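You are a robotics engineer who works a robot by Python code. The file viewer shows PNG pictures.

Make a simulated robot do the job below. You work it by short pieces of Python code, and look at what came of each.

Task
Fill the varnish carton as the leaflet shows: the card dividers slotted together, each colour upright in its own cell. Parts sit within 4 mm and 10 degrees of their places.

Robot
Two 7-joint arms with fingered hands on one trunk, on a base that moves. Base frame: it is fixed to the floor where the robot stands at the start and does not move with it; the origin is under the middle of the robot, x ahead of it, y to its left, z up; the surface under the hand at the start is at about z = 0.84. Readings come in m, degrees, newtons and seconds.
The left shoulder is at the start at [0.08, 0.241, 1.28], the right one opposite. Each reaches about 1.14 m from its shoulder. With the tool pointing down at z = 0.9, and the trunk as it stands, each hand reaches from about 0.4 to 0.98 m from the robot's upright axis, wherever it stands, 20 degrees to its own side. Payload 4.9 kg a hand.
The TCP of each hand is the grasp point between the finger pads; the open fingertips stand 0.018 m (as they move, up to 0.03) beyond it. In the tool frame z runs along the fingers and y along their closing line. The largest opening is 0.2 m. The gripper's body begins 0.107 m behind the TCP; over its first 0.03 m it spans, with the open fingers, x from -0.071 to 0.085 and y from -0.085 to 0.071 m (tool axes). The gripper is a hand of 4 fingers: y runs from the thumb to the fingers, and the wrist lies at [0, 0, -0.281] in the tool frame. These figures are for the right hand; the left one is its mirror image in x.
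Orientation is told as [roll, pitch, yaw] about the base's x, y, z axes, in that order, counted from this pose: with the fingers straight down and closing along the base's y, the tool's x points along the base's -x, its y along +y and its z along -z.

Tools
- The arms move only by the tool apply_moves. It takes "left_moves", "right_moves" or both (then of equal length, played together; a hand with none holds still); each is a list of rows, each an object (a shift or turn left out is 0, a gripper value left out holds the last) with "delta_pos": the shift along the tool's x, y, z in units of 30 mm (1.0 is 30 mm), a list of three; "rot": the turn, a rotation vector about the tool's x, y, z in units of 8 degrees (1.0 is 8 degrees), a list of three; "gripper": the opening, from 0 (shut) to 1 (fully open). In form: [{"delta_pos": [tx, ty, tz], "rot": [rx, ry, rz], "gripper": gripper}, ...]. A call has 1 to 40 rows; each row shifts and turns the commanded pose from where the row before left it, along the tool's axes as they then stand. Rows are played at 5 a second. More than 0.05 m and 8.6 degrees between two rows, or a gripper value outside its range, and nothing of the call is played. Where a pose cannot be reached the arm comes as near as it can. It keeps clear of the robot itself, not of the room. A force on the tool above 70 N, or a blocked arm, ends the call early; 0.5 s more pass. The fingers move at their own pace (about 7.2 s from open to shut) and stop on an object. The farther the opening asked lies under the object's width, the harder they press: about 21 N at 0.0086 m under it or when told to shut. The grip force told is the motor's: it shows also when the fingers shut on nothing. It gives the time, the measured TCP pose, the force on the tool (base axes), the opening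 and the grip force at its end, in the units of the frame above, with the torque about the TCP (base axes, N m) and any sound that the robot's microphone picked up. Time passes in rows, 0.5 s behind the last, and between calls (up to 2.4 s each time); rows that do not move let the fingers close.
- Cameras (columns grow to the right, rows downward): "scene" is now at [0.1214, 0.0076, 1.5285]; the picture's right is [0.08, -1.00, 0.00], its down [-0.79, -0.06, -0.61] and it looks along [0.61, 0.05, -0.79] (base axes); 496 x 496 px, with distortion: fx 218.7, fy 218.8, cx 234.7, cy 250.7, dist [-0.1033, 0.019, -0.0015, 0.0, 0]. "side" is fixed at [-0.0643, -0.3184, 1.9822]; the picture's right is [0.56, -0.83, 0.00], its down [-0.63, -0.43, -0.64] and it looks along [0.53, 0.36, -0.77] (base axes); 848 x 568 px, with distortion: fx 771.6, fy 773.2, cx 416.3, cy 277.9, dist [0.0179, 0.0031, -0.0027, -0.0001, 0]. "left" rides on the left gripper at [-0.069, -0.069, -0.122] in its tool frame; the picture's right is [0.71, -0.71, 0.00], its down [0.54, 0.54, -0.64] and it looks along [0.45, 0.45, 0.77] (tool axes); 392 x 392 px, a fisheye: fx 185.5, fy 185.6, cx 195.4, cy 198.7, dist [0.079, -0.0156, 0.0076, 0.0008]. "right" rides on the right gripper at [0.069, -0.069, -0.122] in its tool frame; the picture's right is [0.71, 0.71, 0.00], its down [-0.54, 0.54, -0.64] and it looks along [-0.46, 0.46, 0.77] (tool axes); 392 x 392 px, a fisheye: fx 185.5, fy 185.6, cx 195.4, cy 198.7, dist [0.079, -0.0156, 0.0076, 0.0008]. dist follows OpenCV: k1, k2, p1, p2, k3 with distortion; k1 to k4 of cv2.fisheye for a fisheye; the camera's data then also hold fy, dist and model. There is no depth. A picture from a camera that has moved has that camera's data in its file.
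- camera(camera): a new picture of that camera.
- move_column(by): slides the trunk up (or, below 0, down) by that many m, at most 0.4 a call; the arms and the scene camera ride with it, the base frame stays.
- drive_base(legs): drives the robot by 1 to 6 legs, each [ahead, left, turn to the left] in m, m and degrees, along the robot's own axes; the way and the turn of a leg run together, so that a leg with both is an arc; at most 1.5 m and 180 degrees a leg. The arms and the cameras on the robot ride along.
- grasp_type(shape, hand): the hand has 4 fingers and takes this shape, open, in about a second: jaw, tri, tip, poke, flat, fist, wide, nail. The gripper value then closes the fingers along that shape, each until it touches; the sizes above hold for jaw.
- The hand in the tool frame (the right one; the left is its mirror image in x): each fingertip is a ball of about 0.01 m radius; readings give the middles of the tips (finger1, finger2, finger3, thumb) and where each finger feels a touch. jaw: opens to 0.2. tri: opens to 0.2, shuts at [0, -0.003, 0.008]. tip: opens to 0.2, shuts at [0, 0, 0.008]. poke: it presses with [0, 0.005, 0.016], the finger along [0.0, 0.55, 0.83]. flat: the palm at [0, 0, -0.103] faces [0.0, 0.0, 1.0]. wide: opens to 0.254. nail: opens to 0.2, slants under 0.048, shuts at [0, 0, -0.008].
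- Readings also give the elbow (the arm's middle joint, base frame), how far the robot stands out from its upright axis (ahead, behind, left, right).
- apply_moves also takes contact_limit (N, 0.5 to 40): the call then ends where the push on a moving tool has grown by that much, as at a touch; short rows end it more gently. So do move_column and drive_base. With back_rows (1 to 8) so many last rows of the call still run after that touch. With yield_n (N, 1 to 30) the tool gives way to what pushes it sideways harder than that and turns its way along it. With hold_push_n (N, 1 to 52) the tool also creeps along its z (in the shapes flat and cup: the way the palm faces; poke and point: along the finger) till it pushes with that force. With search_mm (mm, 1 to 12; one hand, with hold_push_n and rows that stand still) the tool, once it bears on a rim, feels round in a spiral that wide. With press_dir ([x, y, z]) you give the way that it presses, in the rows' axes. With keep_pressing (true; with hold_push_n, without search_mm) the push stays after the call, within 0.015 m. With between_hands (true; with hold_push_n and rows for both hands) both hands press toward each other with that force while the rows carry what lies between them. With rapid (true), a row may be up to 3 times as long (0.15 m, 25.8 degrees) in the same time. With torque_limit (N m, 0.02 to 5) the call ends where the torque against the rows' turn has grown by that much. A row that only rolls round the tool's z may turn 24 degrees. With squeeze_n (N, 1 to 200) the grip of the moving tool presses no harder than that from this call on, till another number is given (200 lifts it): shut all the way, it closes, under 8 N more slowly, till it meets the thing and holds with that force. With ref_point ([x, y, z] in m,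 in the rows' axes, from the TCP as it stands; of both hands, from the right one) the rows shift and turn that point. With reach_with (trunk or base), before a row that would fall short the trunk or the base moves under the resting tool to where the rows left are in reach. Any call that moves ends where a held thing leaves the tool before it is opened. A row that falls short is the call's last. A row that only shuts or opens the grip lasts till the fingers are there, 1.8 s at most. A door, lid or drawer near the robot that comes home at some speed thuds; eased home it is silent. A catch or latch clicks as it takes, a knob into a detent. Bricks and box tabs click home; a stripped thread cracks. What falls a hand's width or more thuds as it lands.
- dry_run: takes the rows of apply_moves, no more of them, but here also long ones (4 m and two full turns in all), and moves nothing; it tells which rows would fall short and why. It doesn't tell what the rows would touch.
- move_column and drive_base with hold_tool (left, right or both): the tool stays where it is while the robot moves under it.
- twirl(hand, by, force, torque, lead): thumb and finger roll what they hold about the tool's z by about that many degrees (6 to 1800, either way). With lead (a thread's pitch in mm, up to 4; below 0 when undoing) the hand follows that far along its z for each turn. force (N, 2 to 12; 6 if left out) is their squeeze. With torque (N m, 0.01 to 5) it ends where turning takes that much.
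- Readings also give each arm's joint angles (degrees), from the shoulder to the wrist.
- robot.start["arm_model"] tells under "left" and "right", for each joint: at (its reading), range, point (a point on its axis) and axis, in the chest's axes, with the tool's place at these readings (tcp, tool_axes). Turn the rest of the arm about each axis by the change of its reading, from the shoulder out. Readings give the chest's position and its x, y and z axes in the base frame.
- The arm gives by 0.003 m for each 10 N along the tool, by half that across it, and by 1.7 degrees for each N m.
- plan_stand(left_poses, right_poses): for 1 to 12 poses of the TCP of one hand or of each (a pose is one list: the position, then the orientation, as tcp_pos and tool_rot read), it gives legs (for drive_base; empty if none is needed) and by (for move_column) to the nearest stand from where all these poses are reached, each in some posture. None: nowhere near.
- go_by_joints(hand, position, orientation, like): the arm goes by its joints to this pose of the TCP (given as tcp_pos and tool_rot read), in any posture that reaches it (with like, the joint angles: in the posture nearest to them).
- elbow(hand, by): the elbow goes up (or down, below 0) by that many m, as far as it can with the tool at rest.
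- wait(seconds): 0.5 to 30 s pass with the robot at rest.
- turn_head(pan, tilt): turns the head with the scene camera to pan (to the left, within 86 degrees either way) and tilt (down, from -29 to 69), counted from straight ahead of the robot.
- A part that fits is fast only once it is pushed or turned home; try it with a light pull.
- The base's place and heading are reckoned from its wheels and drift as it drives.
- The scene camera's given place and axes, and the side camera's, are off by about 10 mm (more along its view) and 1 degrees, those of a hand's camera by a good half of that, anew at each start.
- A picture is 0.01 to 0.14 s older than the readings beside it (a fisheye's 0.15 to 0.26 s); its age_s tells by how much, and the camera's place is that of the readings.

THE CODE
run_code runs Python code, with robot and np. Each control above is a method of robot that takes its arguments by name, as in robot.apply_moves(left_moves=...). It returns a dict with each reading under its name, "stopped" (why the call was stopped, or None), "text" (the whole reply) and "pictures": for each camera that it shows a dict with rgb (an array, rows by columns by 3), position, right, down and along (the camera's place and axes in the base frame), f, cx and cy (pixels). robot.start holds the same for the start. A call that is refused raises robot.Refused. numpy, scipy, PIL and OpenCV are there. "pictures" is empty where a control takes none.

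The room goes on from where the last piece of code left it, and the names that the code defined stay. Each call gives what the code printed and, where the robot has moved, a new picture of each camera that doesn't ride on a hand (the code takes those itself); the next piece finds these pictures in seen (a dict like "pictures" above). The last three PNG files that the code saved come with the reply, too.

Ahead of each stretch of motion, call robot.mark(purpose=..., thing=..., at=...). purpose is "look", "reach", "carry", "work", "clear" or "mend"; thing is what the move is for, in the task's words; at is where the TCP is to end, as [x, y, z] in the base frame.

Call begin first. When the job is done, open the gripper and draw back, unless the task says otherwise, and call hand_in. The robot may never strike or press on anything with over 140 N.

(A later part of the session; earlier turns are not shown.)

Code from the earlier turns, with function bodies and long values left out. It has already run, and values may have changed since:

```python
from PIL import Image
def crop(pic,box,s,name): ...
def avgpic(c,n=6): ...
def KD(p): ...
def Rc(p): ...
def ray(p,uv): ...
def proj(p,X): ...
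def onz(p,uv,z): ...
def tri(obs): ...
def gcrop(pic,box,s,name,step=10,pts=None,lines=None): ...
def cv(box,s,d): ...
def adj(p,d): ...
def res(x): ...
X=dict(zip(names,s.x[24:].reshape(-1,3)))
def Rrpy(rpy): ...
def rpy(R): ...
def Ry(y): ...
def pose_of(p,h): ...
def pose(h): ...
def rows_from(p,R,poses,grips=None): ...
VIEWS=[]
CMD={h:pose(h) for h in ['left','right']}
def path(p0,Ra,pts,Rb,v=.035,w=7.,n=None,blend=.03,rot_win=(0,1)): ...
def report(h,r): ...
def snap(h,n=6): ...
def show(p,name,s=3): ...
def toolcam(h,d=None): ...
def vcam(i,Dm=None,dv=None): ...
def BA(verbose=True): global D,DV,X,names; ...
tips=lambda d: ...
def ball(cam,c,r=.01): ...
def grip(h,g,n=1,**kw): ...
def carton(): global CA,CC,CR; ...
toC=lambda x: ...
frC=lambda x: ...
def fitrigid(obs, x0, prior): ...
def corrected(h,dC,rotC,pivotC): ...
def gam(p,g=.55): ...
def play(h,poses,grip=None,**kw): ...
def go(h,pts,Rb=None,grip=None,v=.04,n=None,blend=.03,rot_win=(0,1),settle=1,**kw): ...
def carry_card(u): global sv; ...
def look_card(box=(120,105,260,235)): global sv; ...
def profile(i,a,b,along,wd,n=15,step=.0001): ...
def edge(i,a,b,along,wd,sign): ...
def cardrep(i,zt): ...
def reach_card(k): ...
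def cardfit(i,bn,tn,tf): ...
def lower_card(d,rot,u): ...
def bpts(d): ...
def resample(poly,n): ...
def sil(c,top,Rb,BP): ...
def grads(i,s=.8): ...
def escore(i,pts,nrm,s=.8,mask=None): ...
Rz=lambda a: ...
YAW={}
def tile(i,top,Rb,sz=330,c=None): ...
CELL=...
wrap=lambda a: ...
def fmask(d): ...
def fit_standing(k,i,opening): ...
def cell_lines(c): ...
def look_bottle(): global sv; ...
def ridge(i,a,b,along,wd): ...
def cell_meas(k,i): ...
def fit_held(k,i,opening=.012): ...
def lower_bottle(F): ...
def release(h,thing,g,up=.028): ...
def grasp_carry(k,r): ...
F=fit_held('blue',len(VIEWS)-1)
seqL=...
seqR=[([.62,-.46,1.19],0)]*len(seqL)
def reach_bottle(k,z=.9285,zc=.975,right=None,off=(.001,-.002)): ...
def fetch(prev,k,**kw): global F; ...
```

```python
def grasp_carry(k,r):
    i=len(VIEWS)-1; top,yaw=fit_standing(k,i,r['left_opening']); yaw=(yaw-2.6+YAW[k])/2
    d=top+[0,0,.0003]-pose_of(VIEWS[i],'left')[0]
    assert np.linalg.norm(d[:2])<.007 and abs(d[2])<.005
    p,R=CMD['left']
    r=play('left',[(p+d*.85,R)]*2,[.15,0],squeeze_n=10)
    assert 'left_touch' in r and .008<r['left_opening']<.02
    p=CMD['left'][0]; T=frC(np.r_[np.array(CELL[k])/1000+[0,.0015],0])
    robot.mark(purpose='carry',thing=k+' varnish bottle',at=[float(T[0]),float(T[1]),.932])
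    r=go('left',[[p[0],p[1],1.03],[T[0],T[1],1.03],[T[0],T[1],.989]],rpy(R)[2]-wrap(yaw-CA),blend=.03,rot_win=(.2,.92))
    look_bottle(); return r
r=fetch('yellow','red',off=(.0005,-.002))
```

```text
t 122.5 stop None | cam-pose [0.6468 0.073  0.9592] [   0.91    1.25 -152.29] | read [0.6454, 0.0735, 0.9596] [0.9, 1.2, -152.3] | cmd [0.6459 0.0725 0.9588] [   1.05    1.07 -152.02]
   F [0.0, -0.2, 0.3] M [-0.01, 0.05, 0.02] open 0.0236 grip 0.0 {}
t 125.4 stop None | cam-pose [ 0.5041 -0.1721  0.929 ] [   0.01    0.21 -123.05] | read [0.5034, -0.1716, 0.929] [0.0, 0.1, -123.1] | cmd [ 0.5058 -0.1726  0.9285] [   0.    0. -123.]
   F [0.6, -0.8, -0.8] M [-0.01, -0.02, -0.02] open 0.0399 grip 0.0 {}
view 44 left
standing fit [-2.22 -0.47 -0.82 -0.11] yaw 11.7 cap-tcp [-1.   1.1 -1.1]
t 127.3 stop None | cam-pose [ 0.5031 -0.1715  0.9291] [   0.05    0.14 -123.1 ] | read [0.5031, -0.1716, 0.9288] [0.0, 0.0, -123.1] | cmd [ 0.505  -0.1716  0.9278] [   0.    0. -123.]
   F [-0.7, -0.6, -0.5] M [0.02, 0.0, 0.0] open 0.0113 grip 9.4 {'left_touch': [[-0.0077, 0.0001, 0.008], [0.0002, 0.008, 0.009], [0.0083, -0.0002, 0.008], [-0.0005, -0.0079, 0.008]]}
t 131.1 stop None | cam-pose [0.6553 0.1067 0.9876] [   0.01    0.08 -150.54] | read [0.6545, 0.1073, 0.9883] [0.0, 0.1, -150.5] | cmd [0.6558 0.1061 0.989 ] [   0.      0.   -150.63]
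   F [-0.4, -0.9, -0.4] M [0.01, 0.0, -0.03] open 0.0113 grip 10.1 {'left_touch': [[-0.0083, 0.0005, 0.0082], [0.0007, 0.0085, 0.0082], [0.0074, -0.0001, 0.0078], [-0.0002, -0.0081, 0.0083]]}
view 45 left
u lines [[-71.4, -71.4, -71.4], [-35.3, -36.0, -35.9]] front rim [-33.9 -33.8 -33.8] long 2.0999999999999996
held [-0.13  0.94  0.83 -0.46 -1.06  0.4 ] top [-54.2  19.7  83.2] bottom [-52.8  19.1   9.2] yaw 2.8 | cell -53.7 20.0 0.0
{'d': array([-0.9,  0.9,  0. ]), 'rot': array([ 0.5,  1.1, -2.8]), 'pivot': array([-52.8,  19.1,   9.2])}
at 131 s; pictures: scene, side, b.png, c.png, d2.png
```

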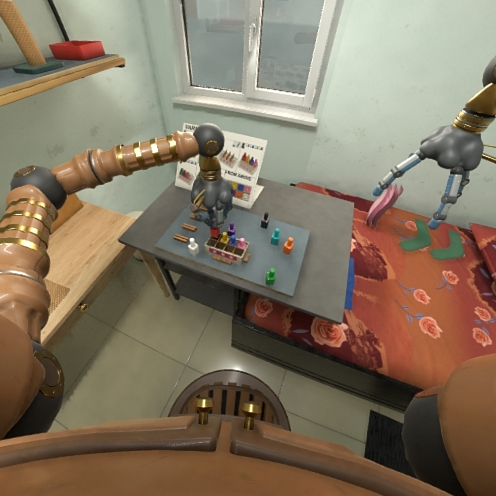

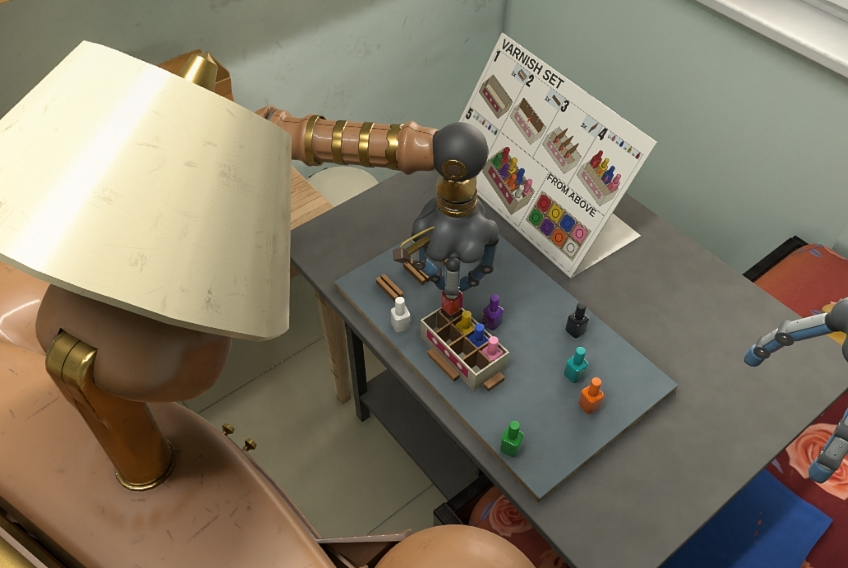

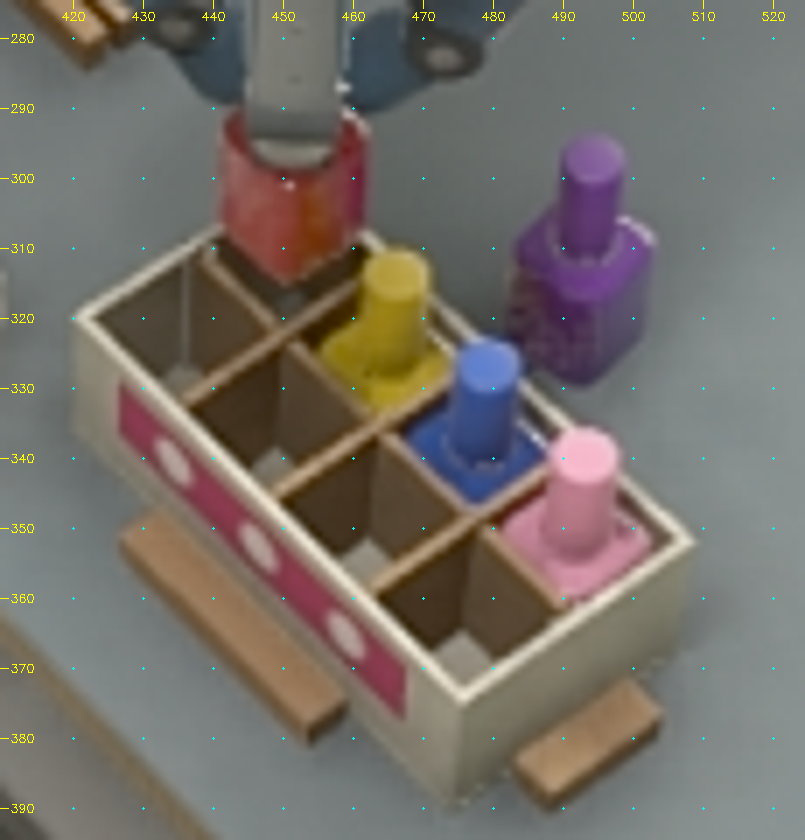

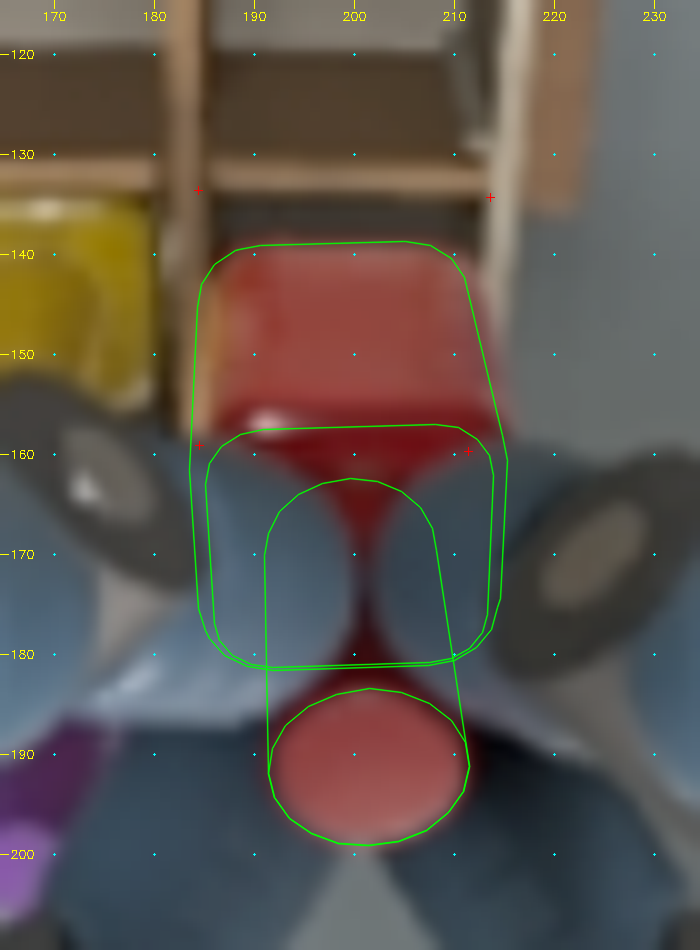

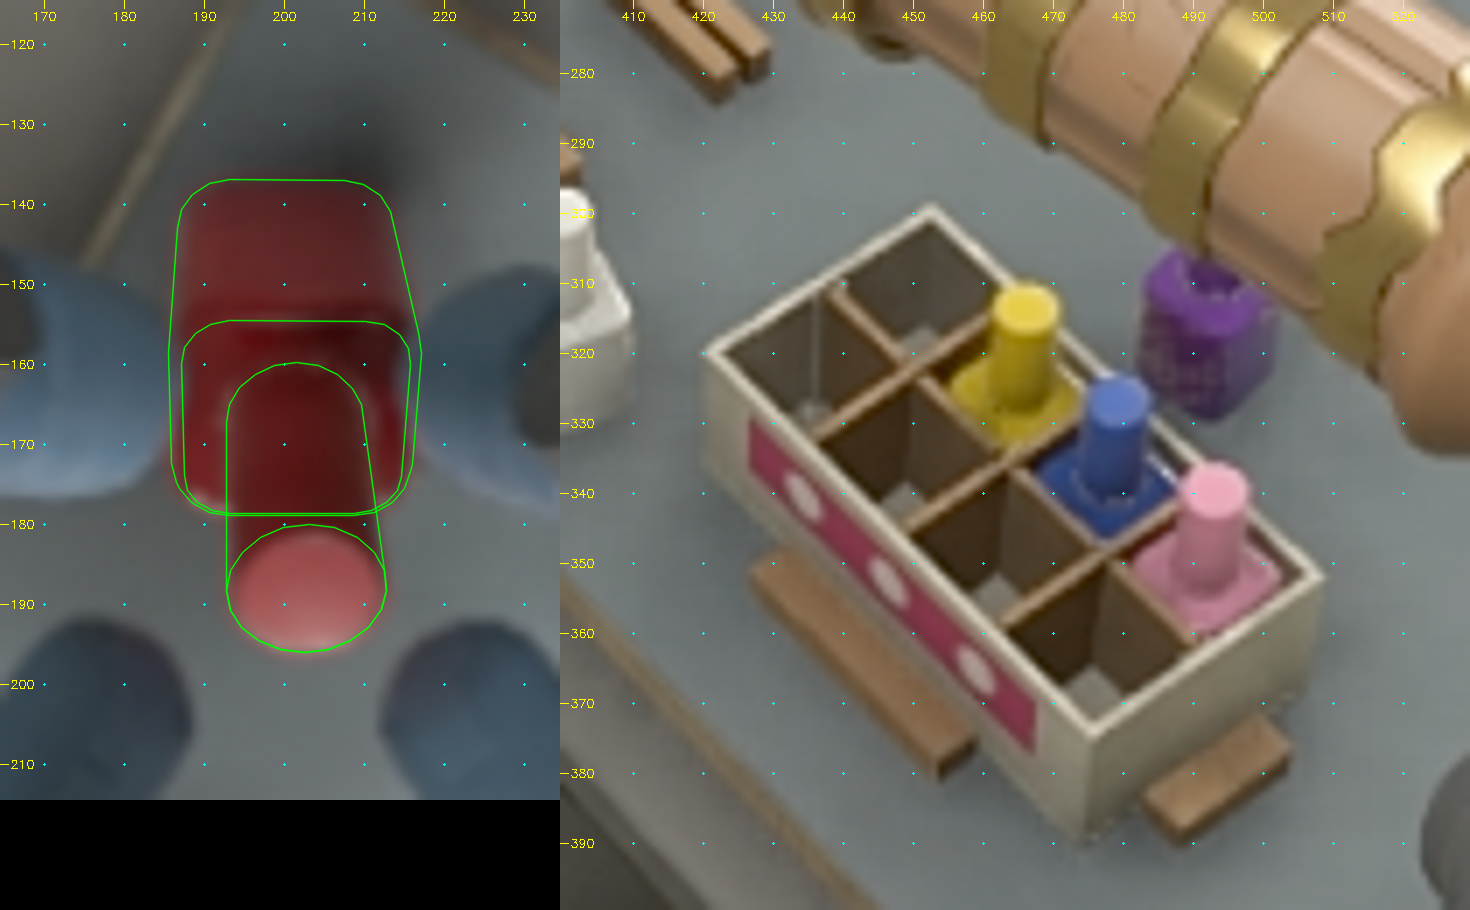

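```python
F['d']=[-.2,1.1,0]; F['rot']=[.5,.3,-1.6]
r=lower_bottle(F)
```

```text
t 134.7 stop stopped in row 14 (left hand): the force on the tool changed by as much as was asked; the commanded pose now lies on the row's line, as far along as the tool got | cam-pose [0.656  0.1053 0.9312] [   0.03    0.5  -152.32] | read [0.6553, 0.1059, 0.9328] [-0.1, 0.5, -152.4] | cmd [0.6562 0.1058 0.932 ] [   0.15    0.56 -152.23]
   F [0.4, 0.0, -0.2] M [0.0, -0.03, 0.01] open 0.0113 grip 9.8 {'left_touch': [[-0.0076, -0.0003, 0.0081], [-0.0007, 0.0082, 0.0079], [0.0074, -0.0001, 0.0087], [0.0003, -0.0083, 0.0079]]}
went 57.0 of 56.7
view 46 left
at 135 s; pictures: scene, side, a.png, b.png
```

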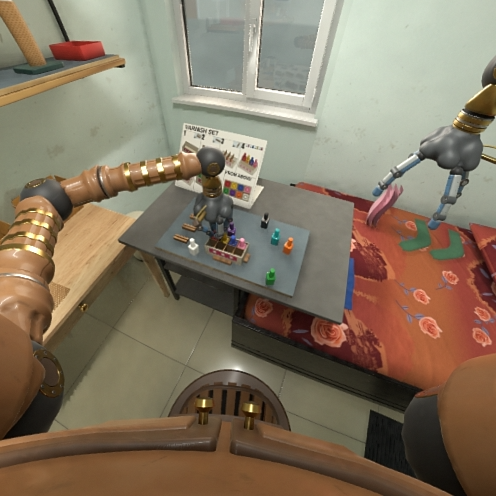

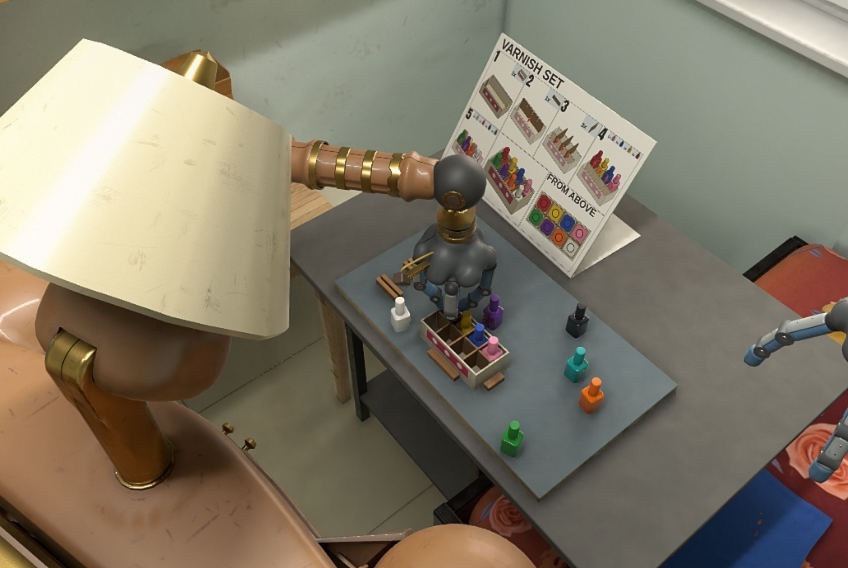

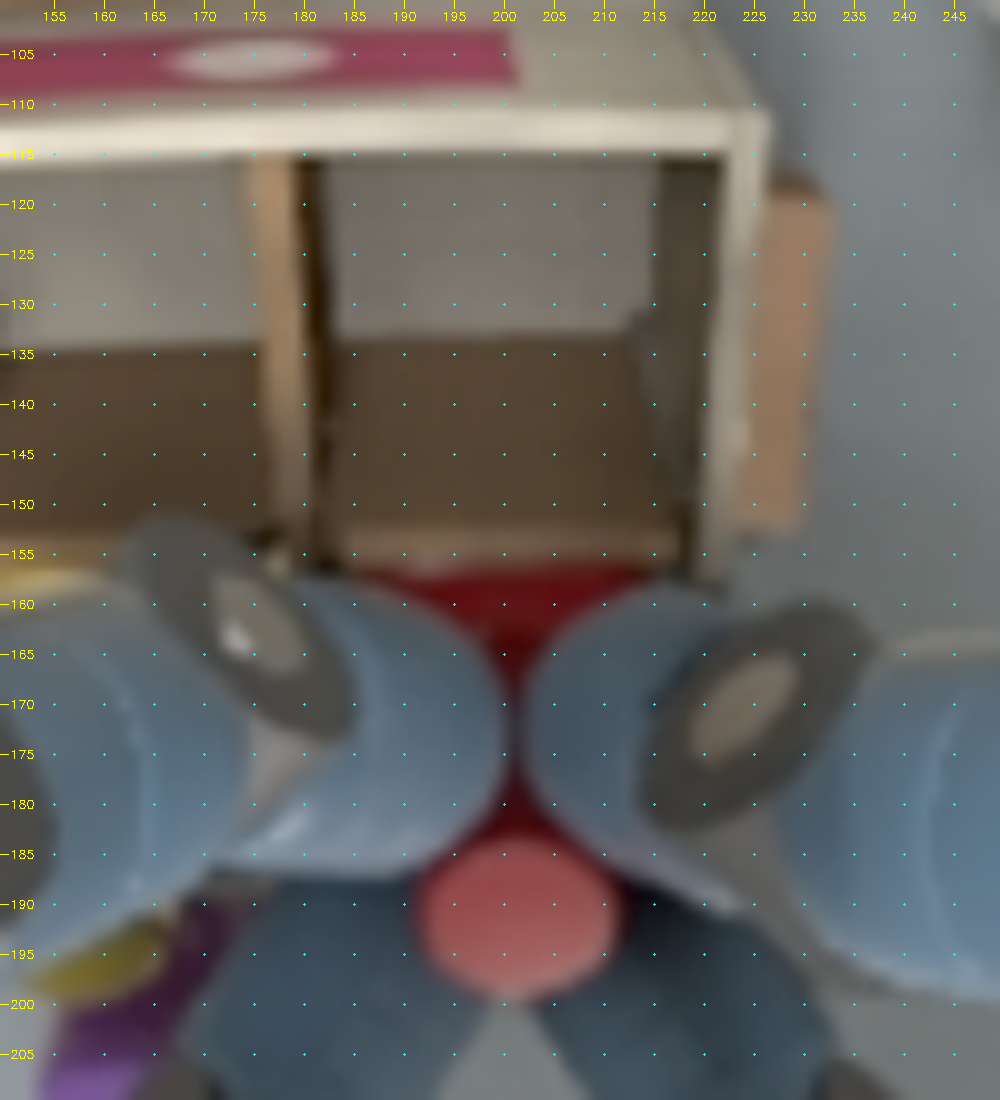

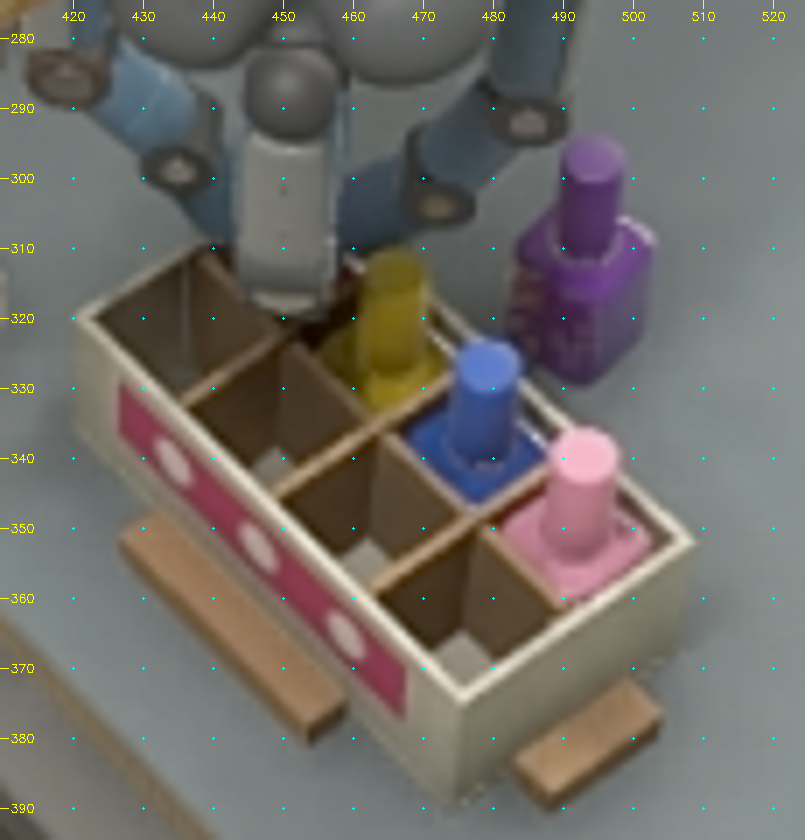

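```python
def cell_meas(k,i):
    u,v=CELL[k]; zz=lambda uu:0 if abs(uu)>60 else -1
    us=[[ridge(i,[uu-7,vv,zz(uu)],[uu+7,vv,zz(uu)],[0,1,0],1.5) for vv in (-29.5,-27)] for uu in (u-17.9,u+17.9)]
    fr=[ridge(i,[uu,-42,0],[uu,-28,0],[1,0,0],8) for uu in (u,-36,36)]
    print('u lines',np.round(us,1).tolist(),'front rim',np.round(fr,1))
    return np.mean(us),fr[0]+18.0,np.degrees((fr[2]-fr[1])/72)
r=fetch('red','white',off=(.001,-.003))
```

```text
t 136.5 stop None | cam-pose [0.6556 0.1058 0.9622] [   0.14    0.53 -152.31] | read [0.6542, 0.1059, 0.961] [0.0, 0.6, -152.4] | cmd [0.6562 0.1058 0.96  ] [   0.15    0.56 -152.23]
   F [-0.3, -1.0, 0.2] M [-0.03, 0.01, -0.02] open 0.0222 grip 0.1 {}
t 138.2 stop None | cam-pose [0.6086 0.1814 0.9279] [   0.22   -0.   -165.67] | read [0.6076, 0.1832, 0.9289] [0.3, 0.0, -165.5] | cmd [0.6104 0.1828 0.9285] [   0.     0.  -165.8]
   F [0.4, -0.5, -0.1] M [-0.01, -0.01, 0.01] open 0.0379 grip 0.0 {}
view 47 left
standing fit [-0.68 -1.5   0.73 -0.82] yaw 56.8 cap-tcp [0.1 3.  1.5]
t 140.0 stop None | cam-pose [0.6105 0.1843 0.93  ] [   0.15   -0.03 -165.64] | read [0.6095, 0.1867, 0.9304] [0.3, 0.1, -165.4] | cmd [0.6105 0.1854 0.9301] [   0.     0.  -165.8]
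   F [0.8, -0.6, -0.2] M [-0.03, -0.01, 0.0] open 0.0137 grip 7.2 {'left_touch': [[-0.0084, 0.0002, 0.0077], [0.0009, 0.0072, 0.0081], [0.0074, 0.0009, 0.0079], [-0.0003, -0.009, 0.0077]]}
t 142.7 stop None | cam-pose [0.5914 0.0132 0.9893] [  -0.02    0.02 -149.55] | read [0.5896, 0.0126, 0.9893] [0.0, 0.1, -149.5] | cmd [0.5901 0.0142 0.989 ] [   0.      0.   -149.57]
   F [0.2, 0.3, -0.4] M [-0.02, -0.02, 0.03] open 0.0121 grip 10.1 {'left_touch': [[-0.008, 0.0, 0.0099], [-0.0001, 0.0063, 0.0082], [0.0078, -0.0004, 0.008], [-0.0003, -0.0093, 0.0085]]}
view 48 left
u lines [[35.9, 35.9], [72.6, 72.6]] front rim [-34.8 -34.4 -34.5]
held [-0.34 -0.62  0.13 -0.39  0.53  0.63] top [ 53.8 -15.5  84.2] bottom [ 53.1 -16.   10.2] yaw 4.4 | cell 54.2 -16.8 -0.1
{'d': array([ 1.1, -0.8,  0. ]), 'rot': array([ 0.4, -0.5, -4.5]), 'pivot': array([ 53.1, -16. ,  10.2])}
at 143 s; pictures: scene, side, b.png, c.png, d2.png
```

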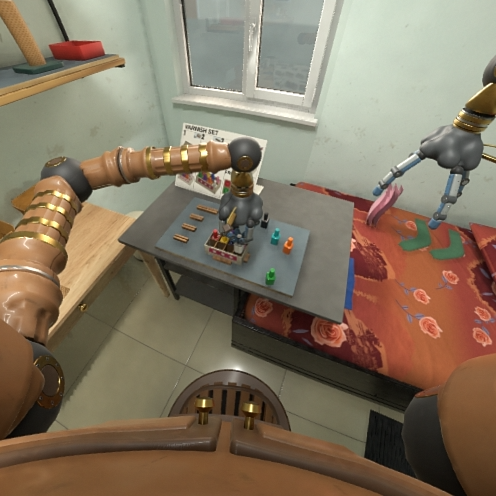

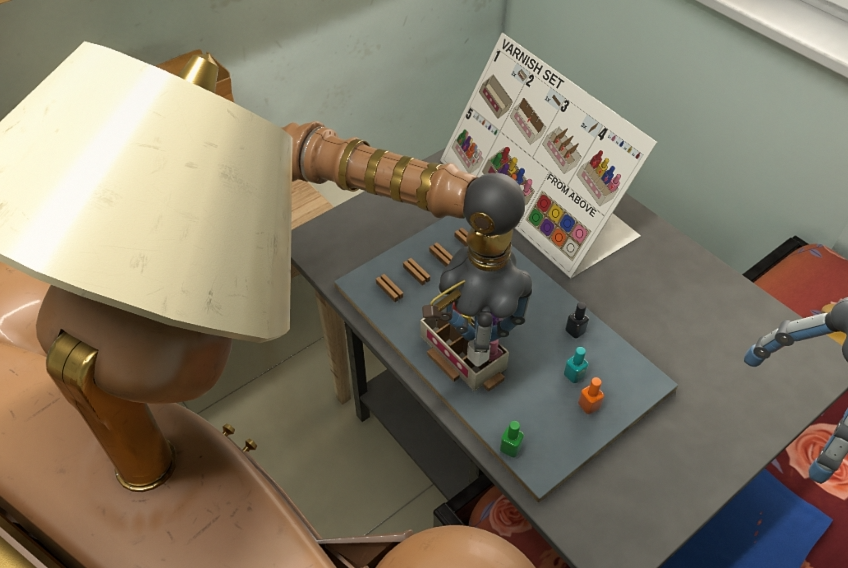

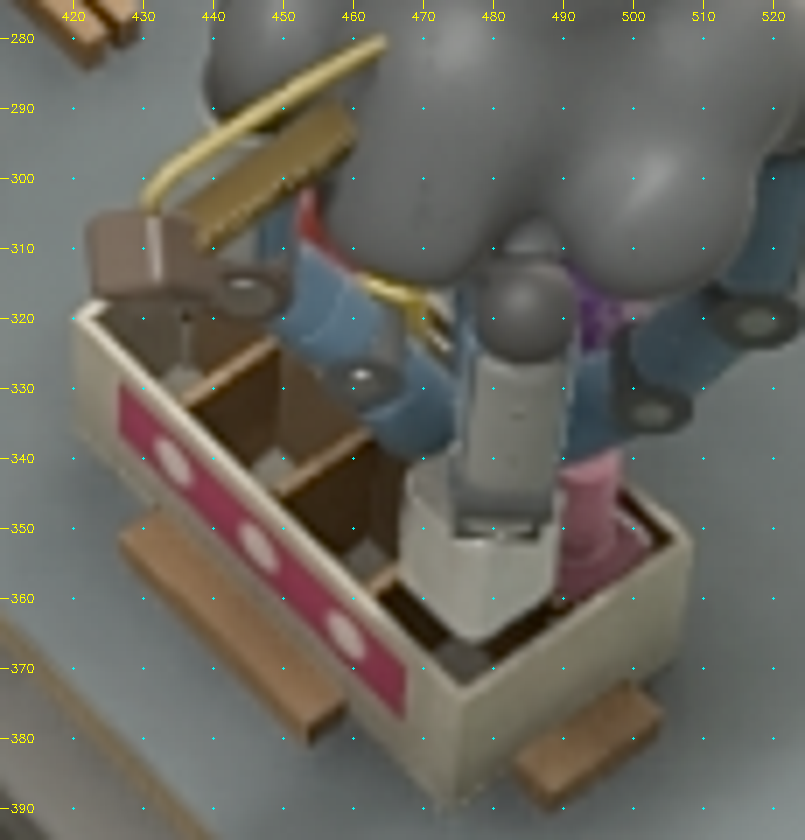

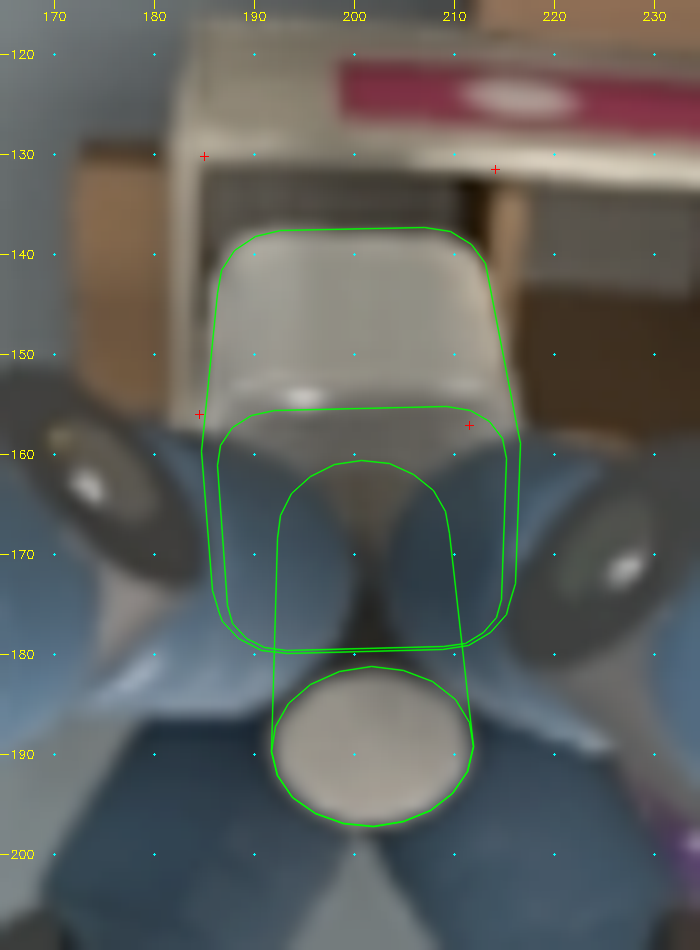

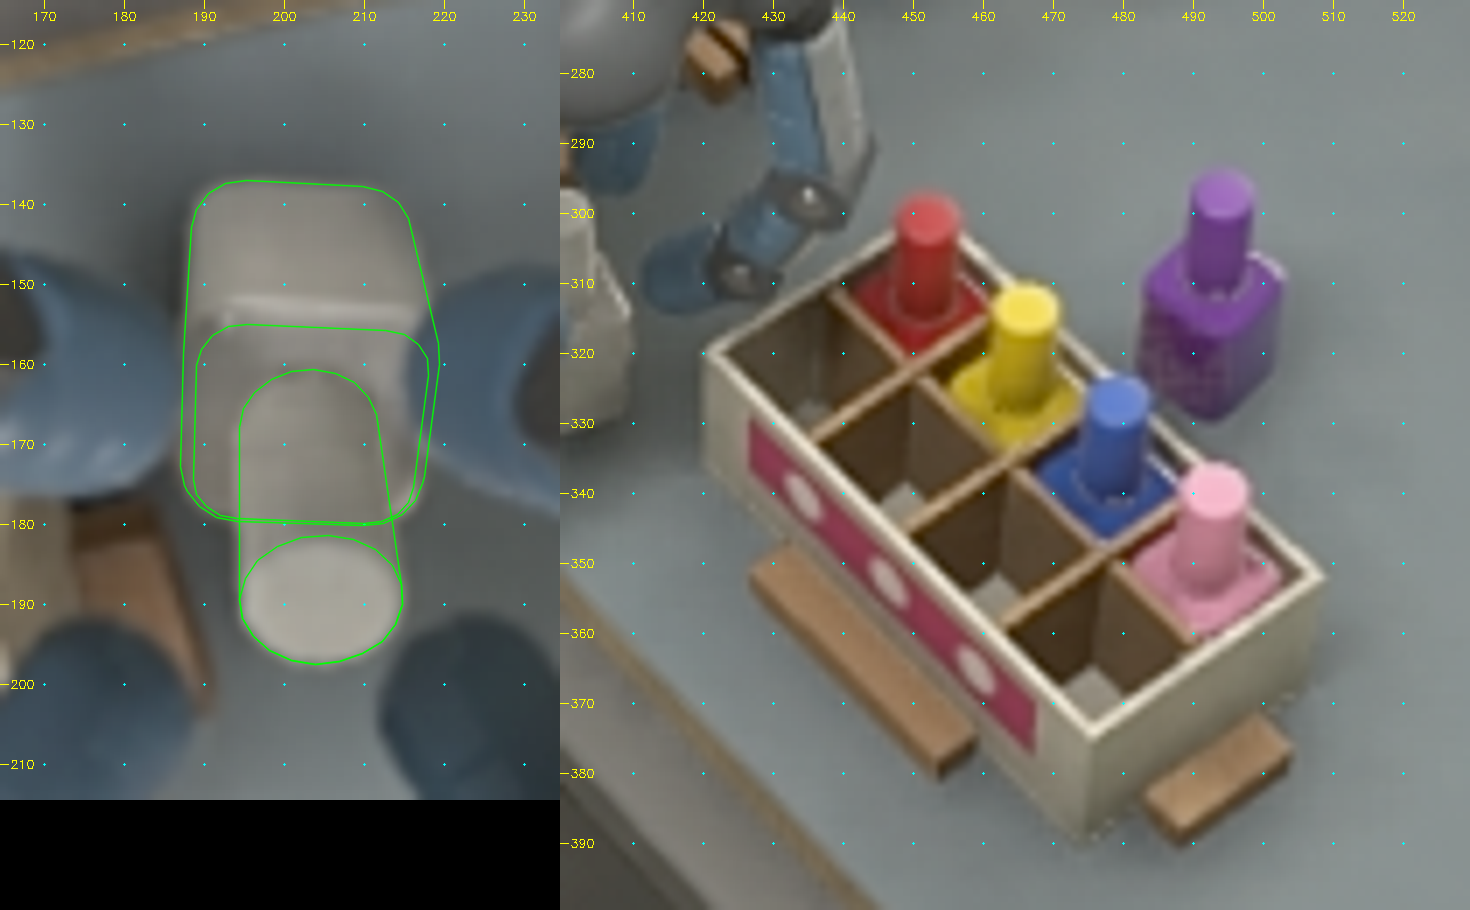

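```python
F['d']=[1.0,-.4,0]; F['rot']=[.4,-.3,-3.4]
r=lower_bottle(F)
```

```text
t 146.2 stop stopped in row 15 (left hand): the force on the tool changed by as much as was asked; the commanded pose now lies on the row's line, as far along as the tool got | cam-pose [0.5895 0.0131 0.9345] [   0.5     0.27 -152.62] | read [0.5887, 0.0149, 0.9335] [0.5, 0.2, -152.7] | cmd [0.589  0.0139 0.934 ] [   0.5     0.06 -152.97]
   F [0.2, -0.5, 0.4] M [-0.03, 0.02, -0.02] open 0.0123 grip 7.6 {'left_touch': [[-0.008, -0.0002, 0.0093], [0.0004, 0.0075, 0.0077], [0.0082, -0.0018, 0.0074], [0.0004, -0.0081, 0.0077]]}
went 55.0 of 57.7
view 49 left
at 146 s; pictures: scene, side, a.png, b.png
```

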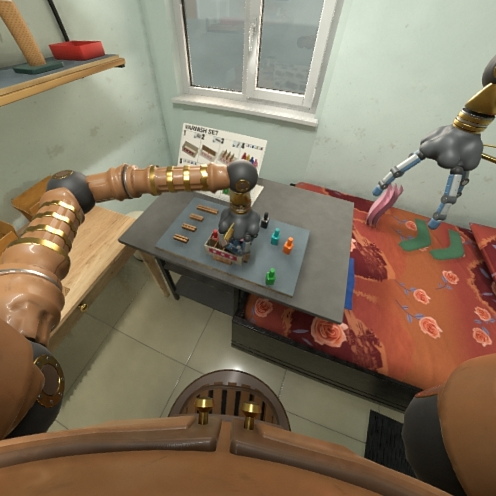

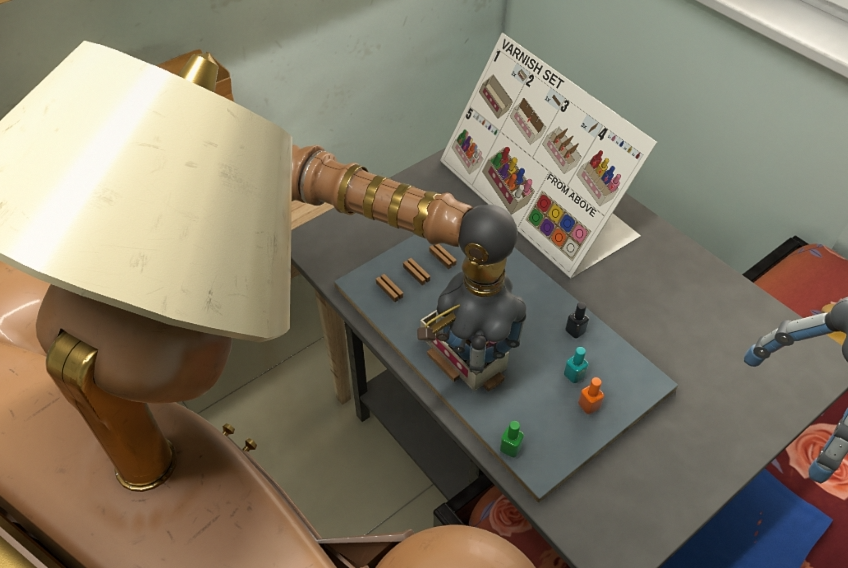

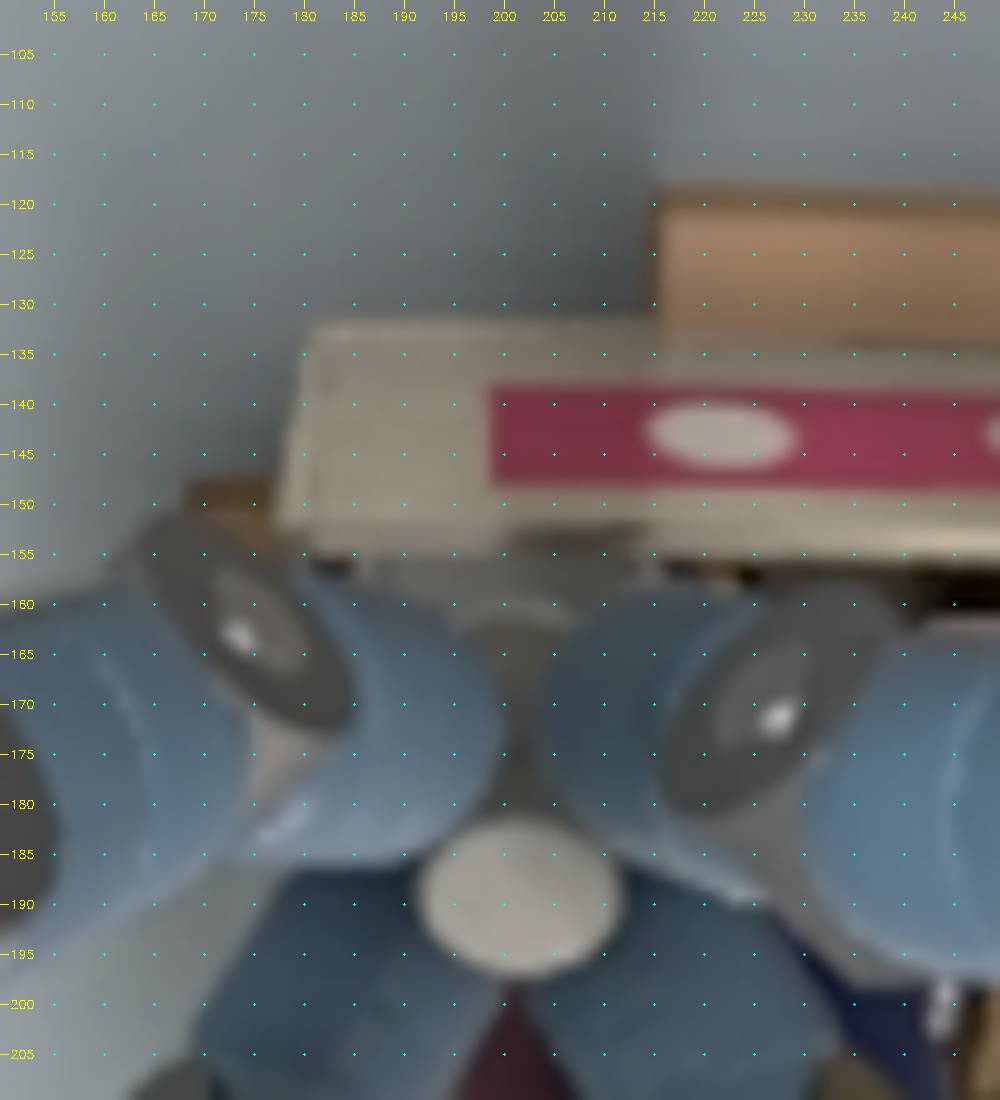

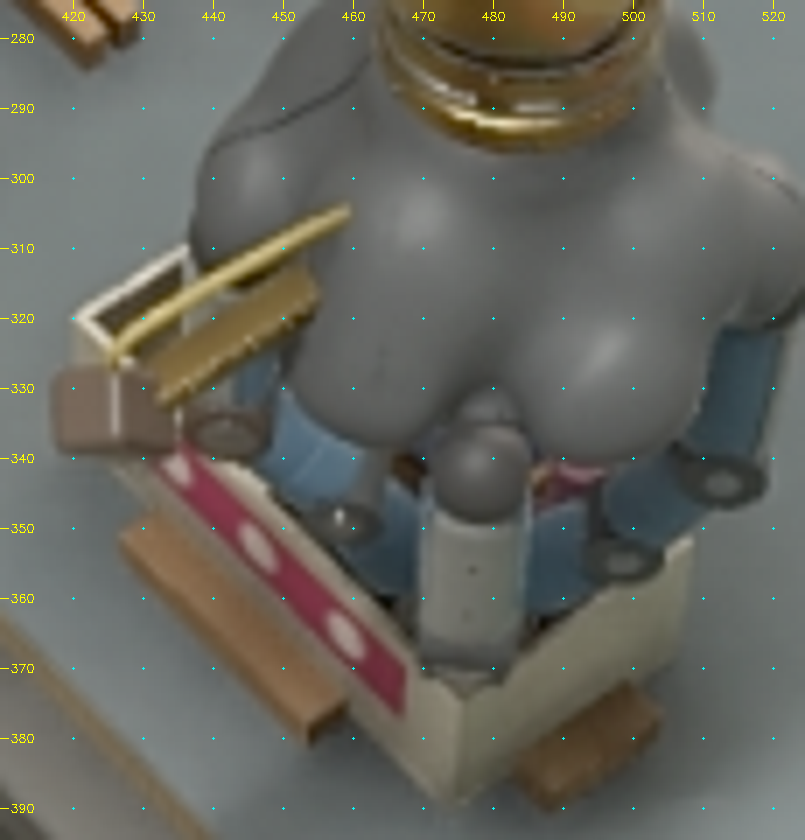

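```python
def fetch(prev,k,**kw):
    global F
    release('left',prev+' varnish bottle',.105)
    r=reach_bottle(k,**kw); assert not r['stopped']
    r=grasp_carry(k,r); a=Image.open('c.png').copy()
    F=fit_held(k,len(VIEWS)-1); print({q:np.round(F[q],1) for q in F})
    b=Image.open('d.png'); im=Image.new('RGB',(a.width+b.width,max(a.height,b.height))); im.paste(a,(0,0)); im.paste(b,(a.width,0)); im.save('d2.png')
    return r
def grasp_carry(k,r):
    i=len(VIEWS)-1; top,yaw=fit_standing(k,i,r['left_opening']); yaw=(yaw-.5+YAW[k])/2
    d=top+[0,0,.0003]-pose_of(VIEWS[i],'left')[0]
    assert np.linalg.norm(d[:2])<.007 and abs(d[2])<.005
    p,R=CMD['left']
    r=play('left',[(p+d*.85,R)]*2,[.15,0],squeeze_n=10)
    assert 'left_touch' in r and .008<r['left_opening']<.02
    p=CMD['left'][0]; T=frC(np.r_[np.array(CELL[k])/1000+[0,.0012],0])
    robot.mark(purpose='carry',thing=k+' varnish bottle',at=[float(T[0]),float(T[1]),.932])
    r=go('left',[[p[0],p[1],1.03],[T[0],T[1],1.03],[T[0],T[1],.989]],rpy(R)[2]-wrap(yaw-CA),blend=.03,rot_win=(.2,.92))
    look_bottle(); return r
r=fetch('white','orange',off=(0,-.0015))
```

```text
t 148.0 stop None | cam-pose [0.5883 0.0128 0.9622] [   0.57    0.36 -152.75] | read [0.5868, 0.0145, 0.9624] [0.6, 0.3, -152.7] | cmd [0.589  0.0139 0.962 ] [   0.5     0.06 -152.97]
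   F [0.0, 0.3, -0.1] M [0.0, -0.01, 0.02] open 0.0201 grip 0.0 {}
t 150.5 stop None | cam-pose [ 0.6497 -0.174   0.9281] [   0.11    0.23 -158.8 ] | read [0.6489, -0.1729, 0.9278] [0.1, 0.3, -158.7] | cmd [ 0.6506 -0.1712  0.9285] [   0.    0. -159.]
   F [0.4, -0.5, 0.5] M [0.01, 0.04, 0.01] open 0.0375 grip 0.2 {}
view 50 left
standing fit [-0.58 -3.71 -0.34 -0.35] yaw 65.0 cap-tcp [0.3 0.6 0.2]
t 152.9 stop None | cam-pose [ 0.6496 -0.172   0.9291] [   0.13    0.23 -158.7 ] | read [0.6489, -0.1711, 0.9292] [0.1, 0.3, -158.7] | cmd [ 0.6509 -0.1707  0.9289] [   0.    0. -159.]
   F [0.4, -0.2, -0.5] M [0.03, 0.0, 0.01] open 0.0116 grip 9.3 {'left_touch': [[-0.0075, 0.0, 0.0079], [-0.0002, 0.0077, 0.0085], [0.0073, 0.0001, 0.0077], [-0.0007, -0.0077, 0.0078]]}
t 156.0 stop None | cam-pose [0.5999 0.0484 0.9873] [  -0.16    0.28 -151.35] | read [0.5989, 0.0472, 0.9887] [-0.3, 0.3, -151.3] | cmd [0.6003 0.0484 0.989 ] [   0.      0.   -151.32]
   F [-0.3, -0.6, -0.8] M [-0.01, -0.02, 0.01] open 0.0116 grip 10.1 {'left_touch': [[-0.0082, -0.0004, 0.0079], [-0.0001, 0.008, 0.0075], [0.0077, 0.0004, 0.0086], [0.0002, -0.0077, 0.0082]]}
view 51 left
u lines [[-0.1, -0.2], [35.0, 40.0]] front rim [-35.4 -35.6 -35.5]
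held [-0.09  0.98  0.87 -0.7  -0.22 -0.33] top [ 17.9 -16.1  83. ] bottom [ 18.2 -17.    9. ] yaw -0.2 | cell 18.7 -17.4 0.1
{'d': array([ 0.5, -0.4,  0. ]), 'rot': array([0.7, 0.2, 0.3]), 'pivot': array([ 18.2, -17. ,   9. ])}
at 156 s; pictures: scene, side, b.png, c.png, d2.png
```

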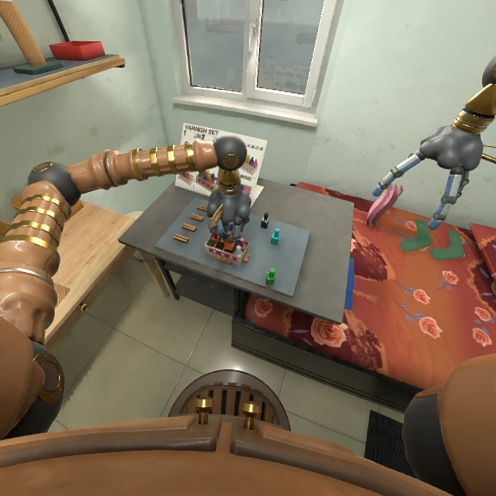

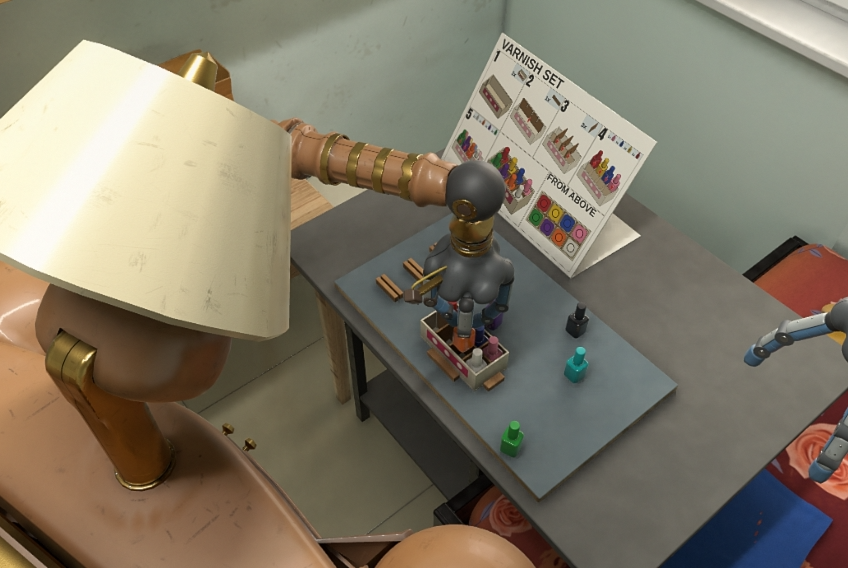

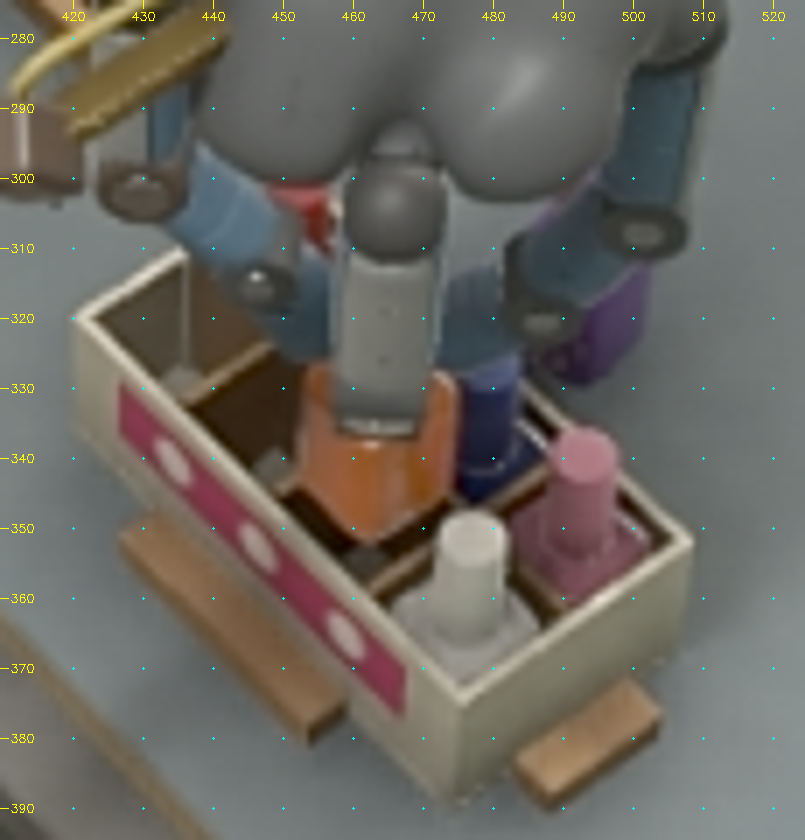

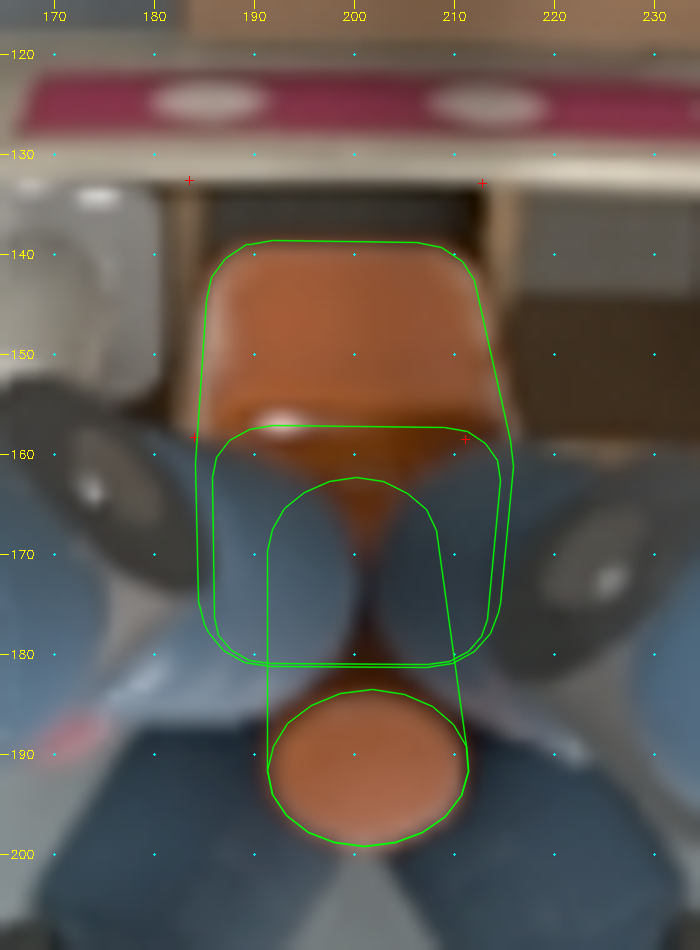

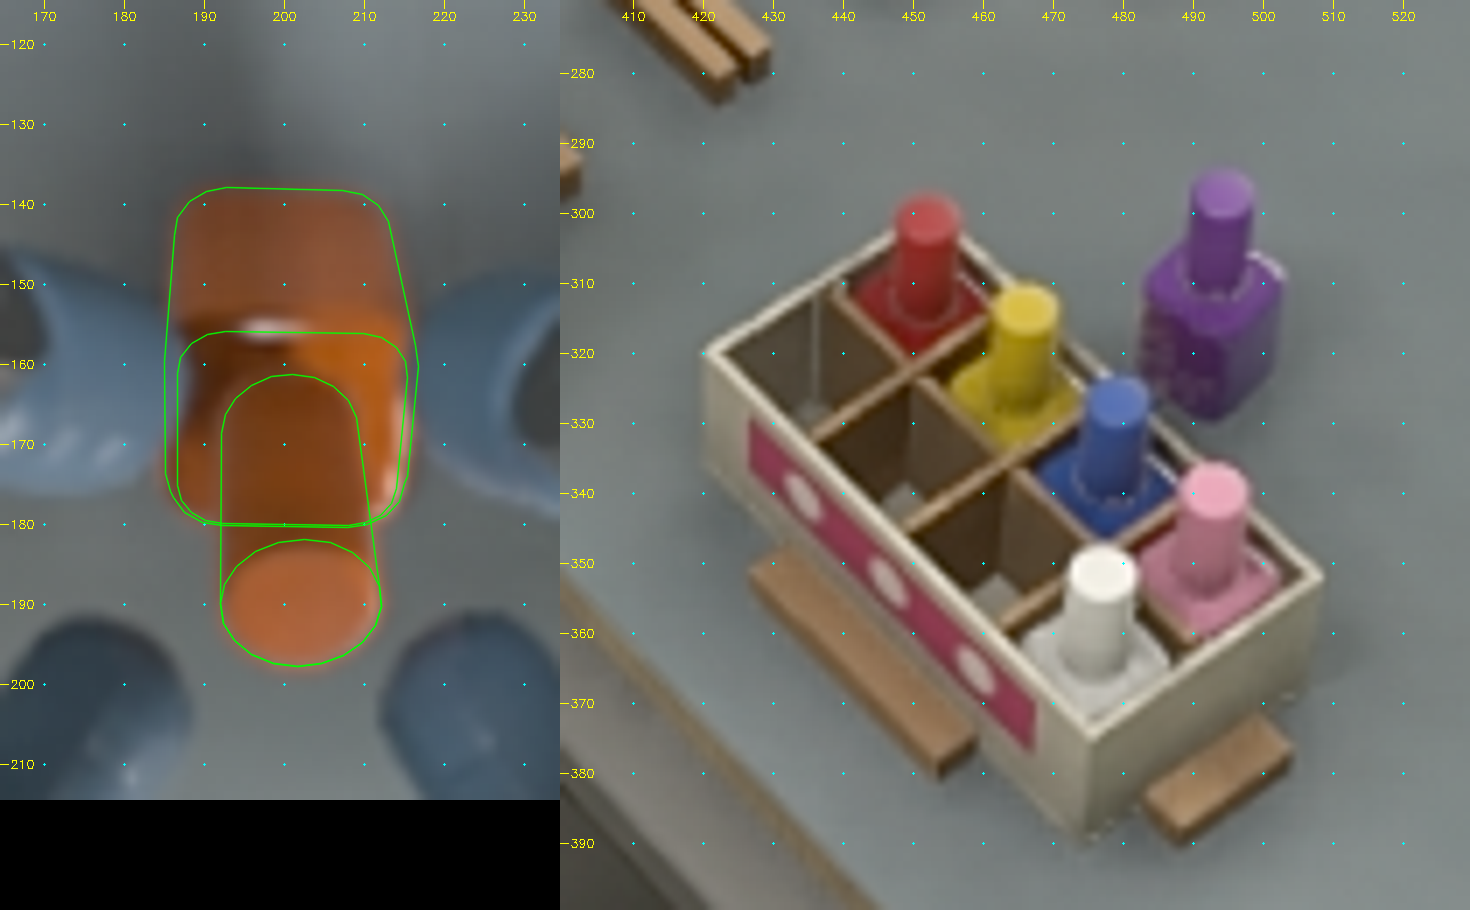

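```python
F['d']=[-.5,-.2,0]; F['rot']=[.6,.2,-.2]
r=lower_bottle(F)
```

```text
t 159.5 stop stopped in row 14 (left hand): the force on the tool changed by as much as was asked; the commanded pose now lies on the row's line, as far along as the tool got | cam-pose [0.5989 0.0484 0.9325] [   0.41    0.49 -151.43] | read [0.5983, 0.0488, 0.9315] [0.4, 0.5, -151.4] | cmd [0.5994 0.0489 0.932 ] [   0.29    0.56 -151.52]
   F [-0.5, -0.4, -0.8] M [0.0, 0.02, -0.02] open 0.0115 grip 9.5 {'left_touch': [[-0.0086, 0.0, 0.0077], [0.0, 0.0076, 0.0078], [0.0081, -0.0004, 0.008], [0.0002, -0.0087, 0.0082]]}
went 57.0 of 56.5
view 52 left
at 160 s; pictures: scene, side, a.png, b.png
```

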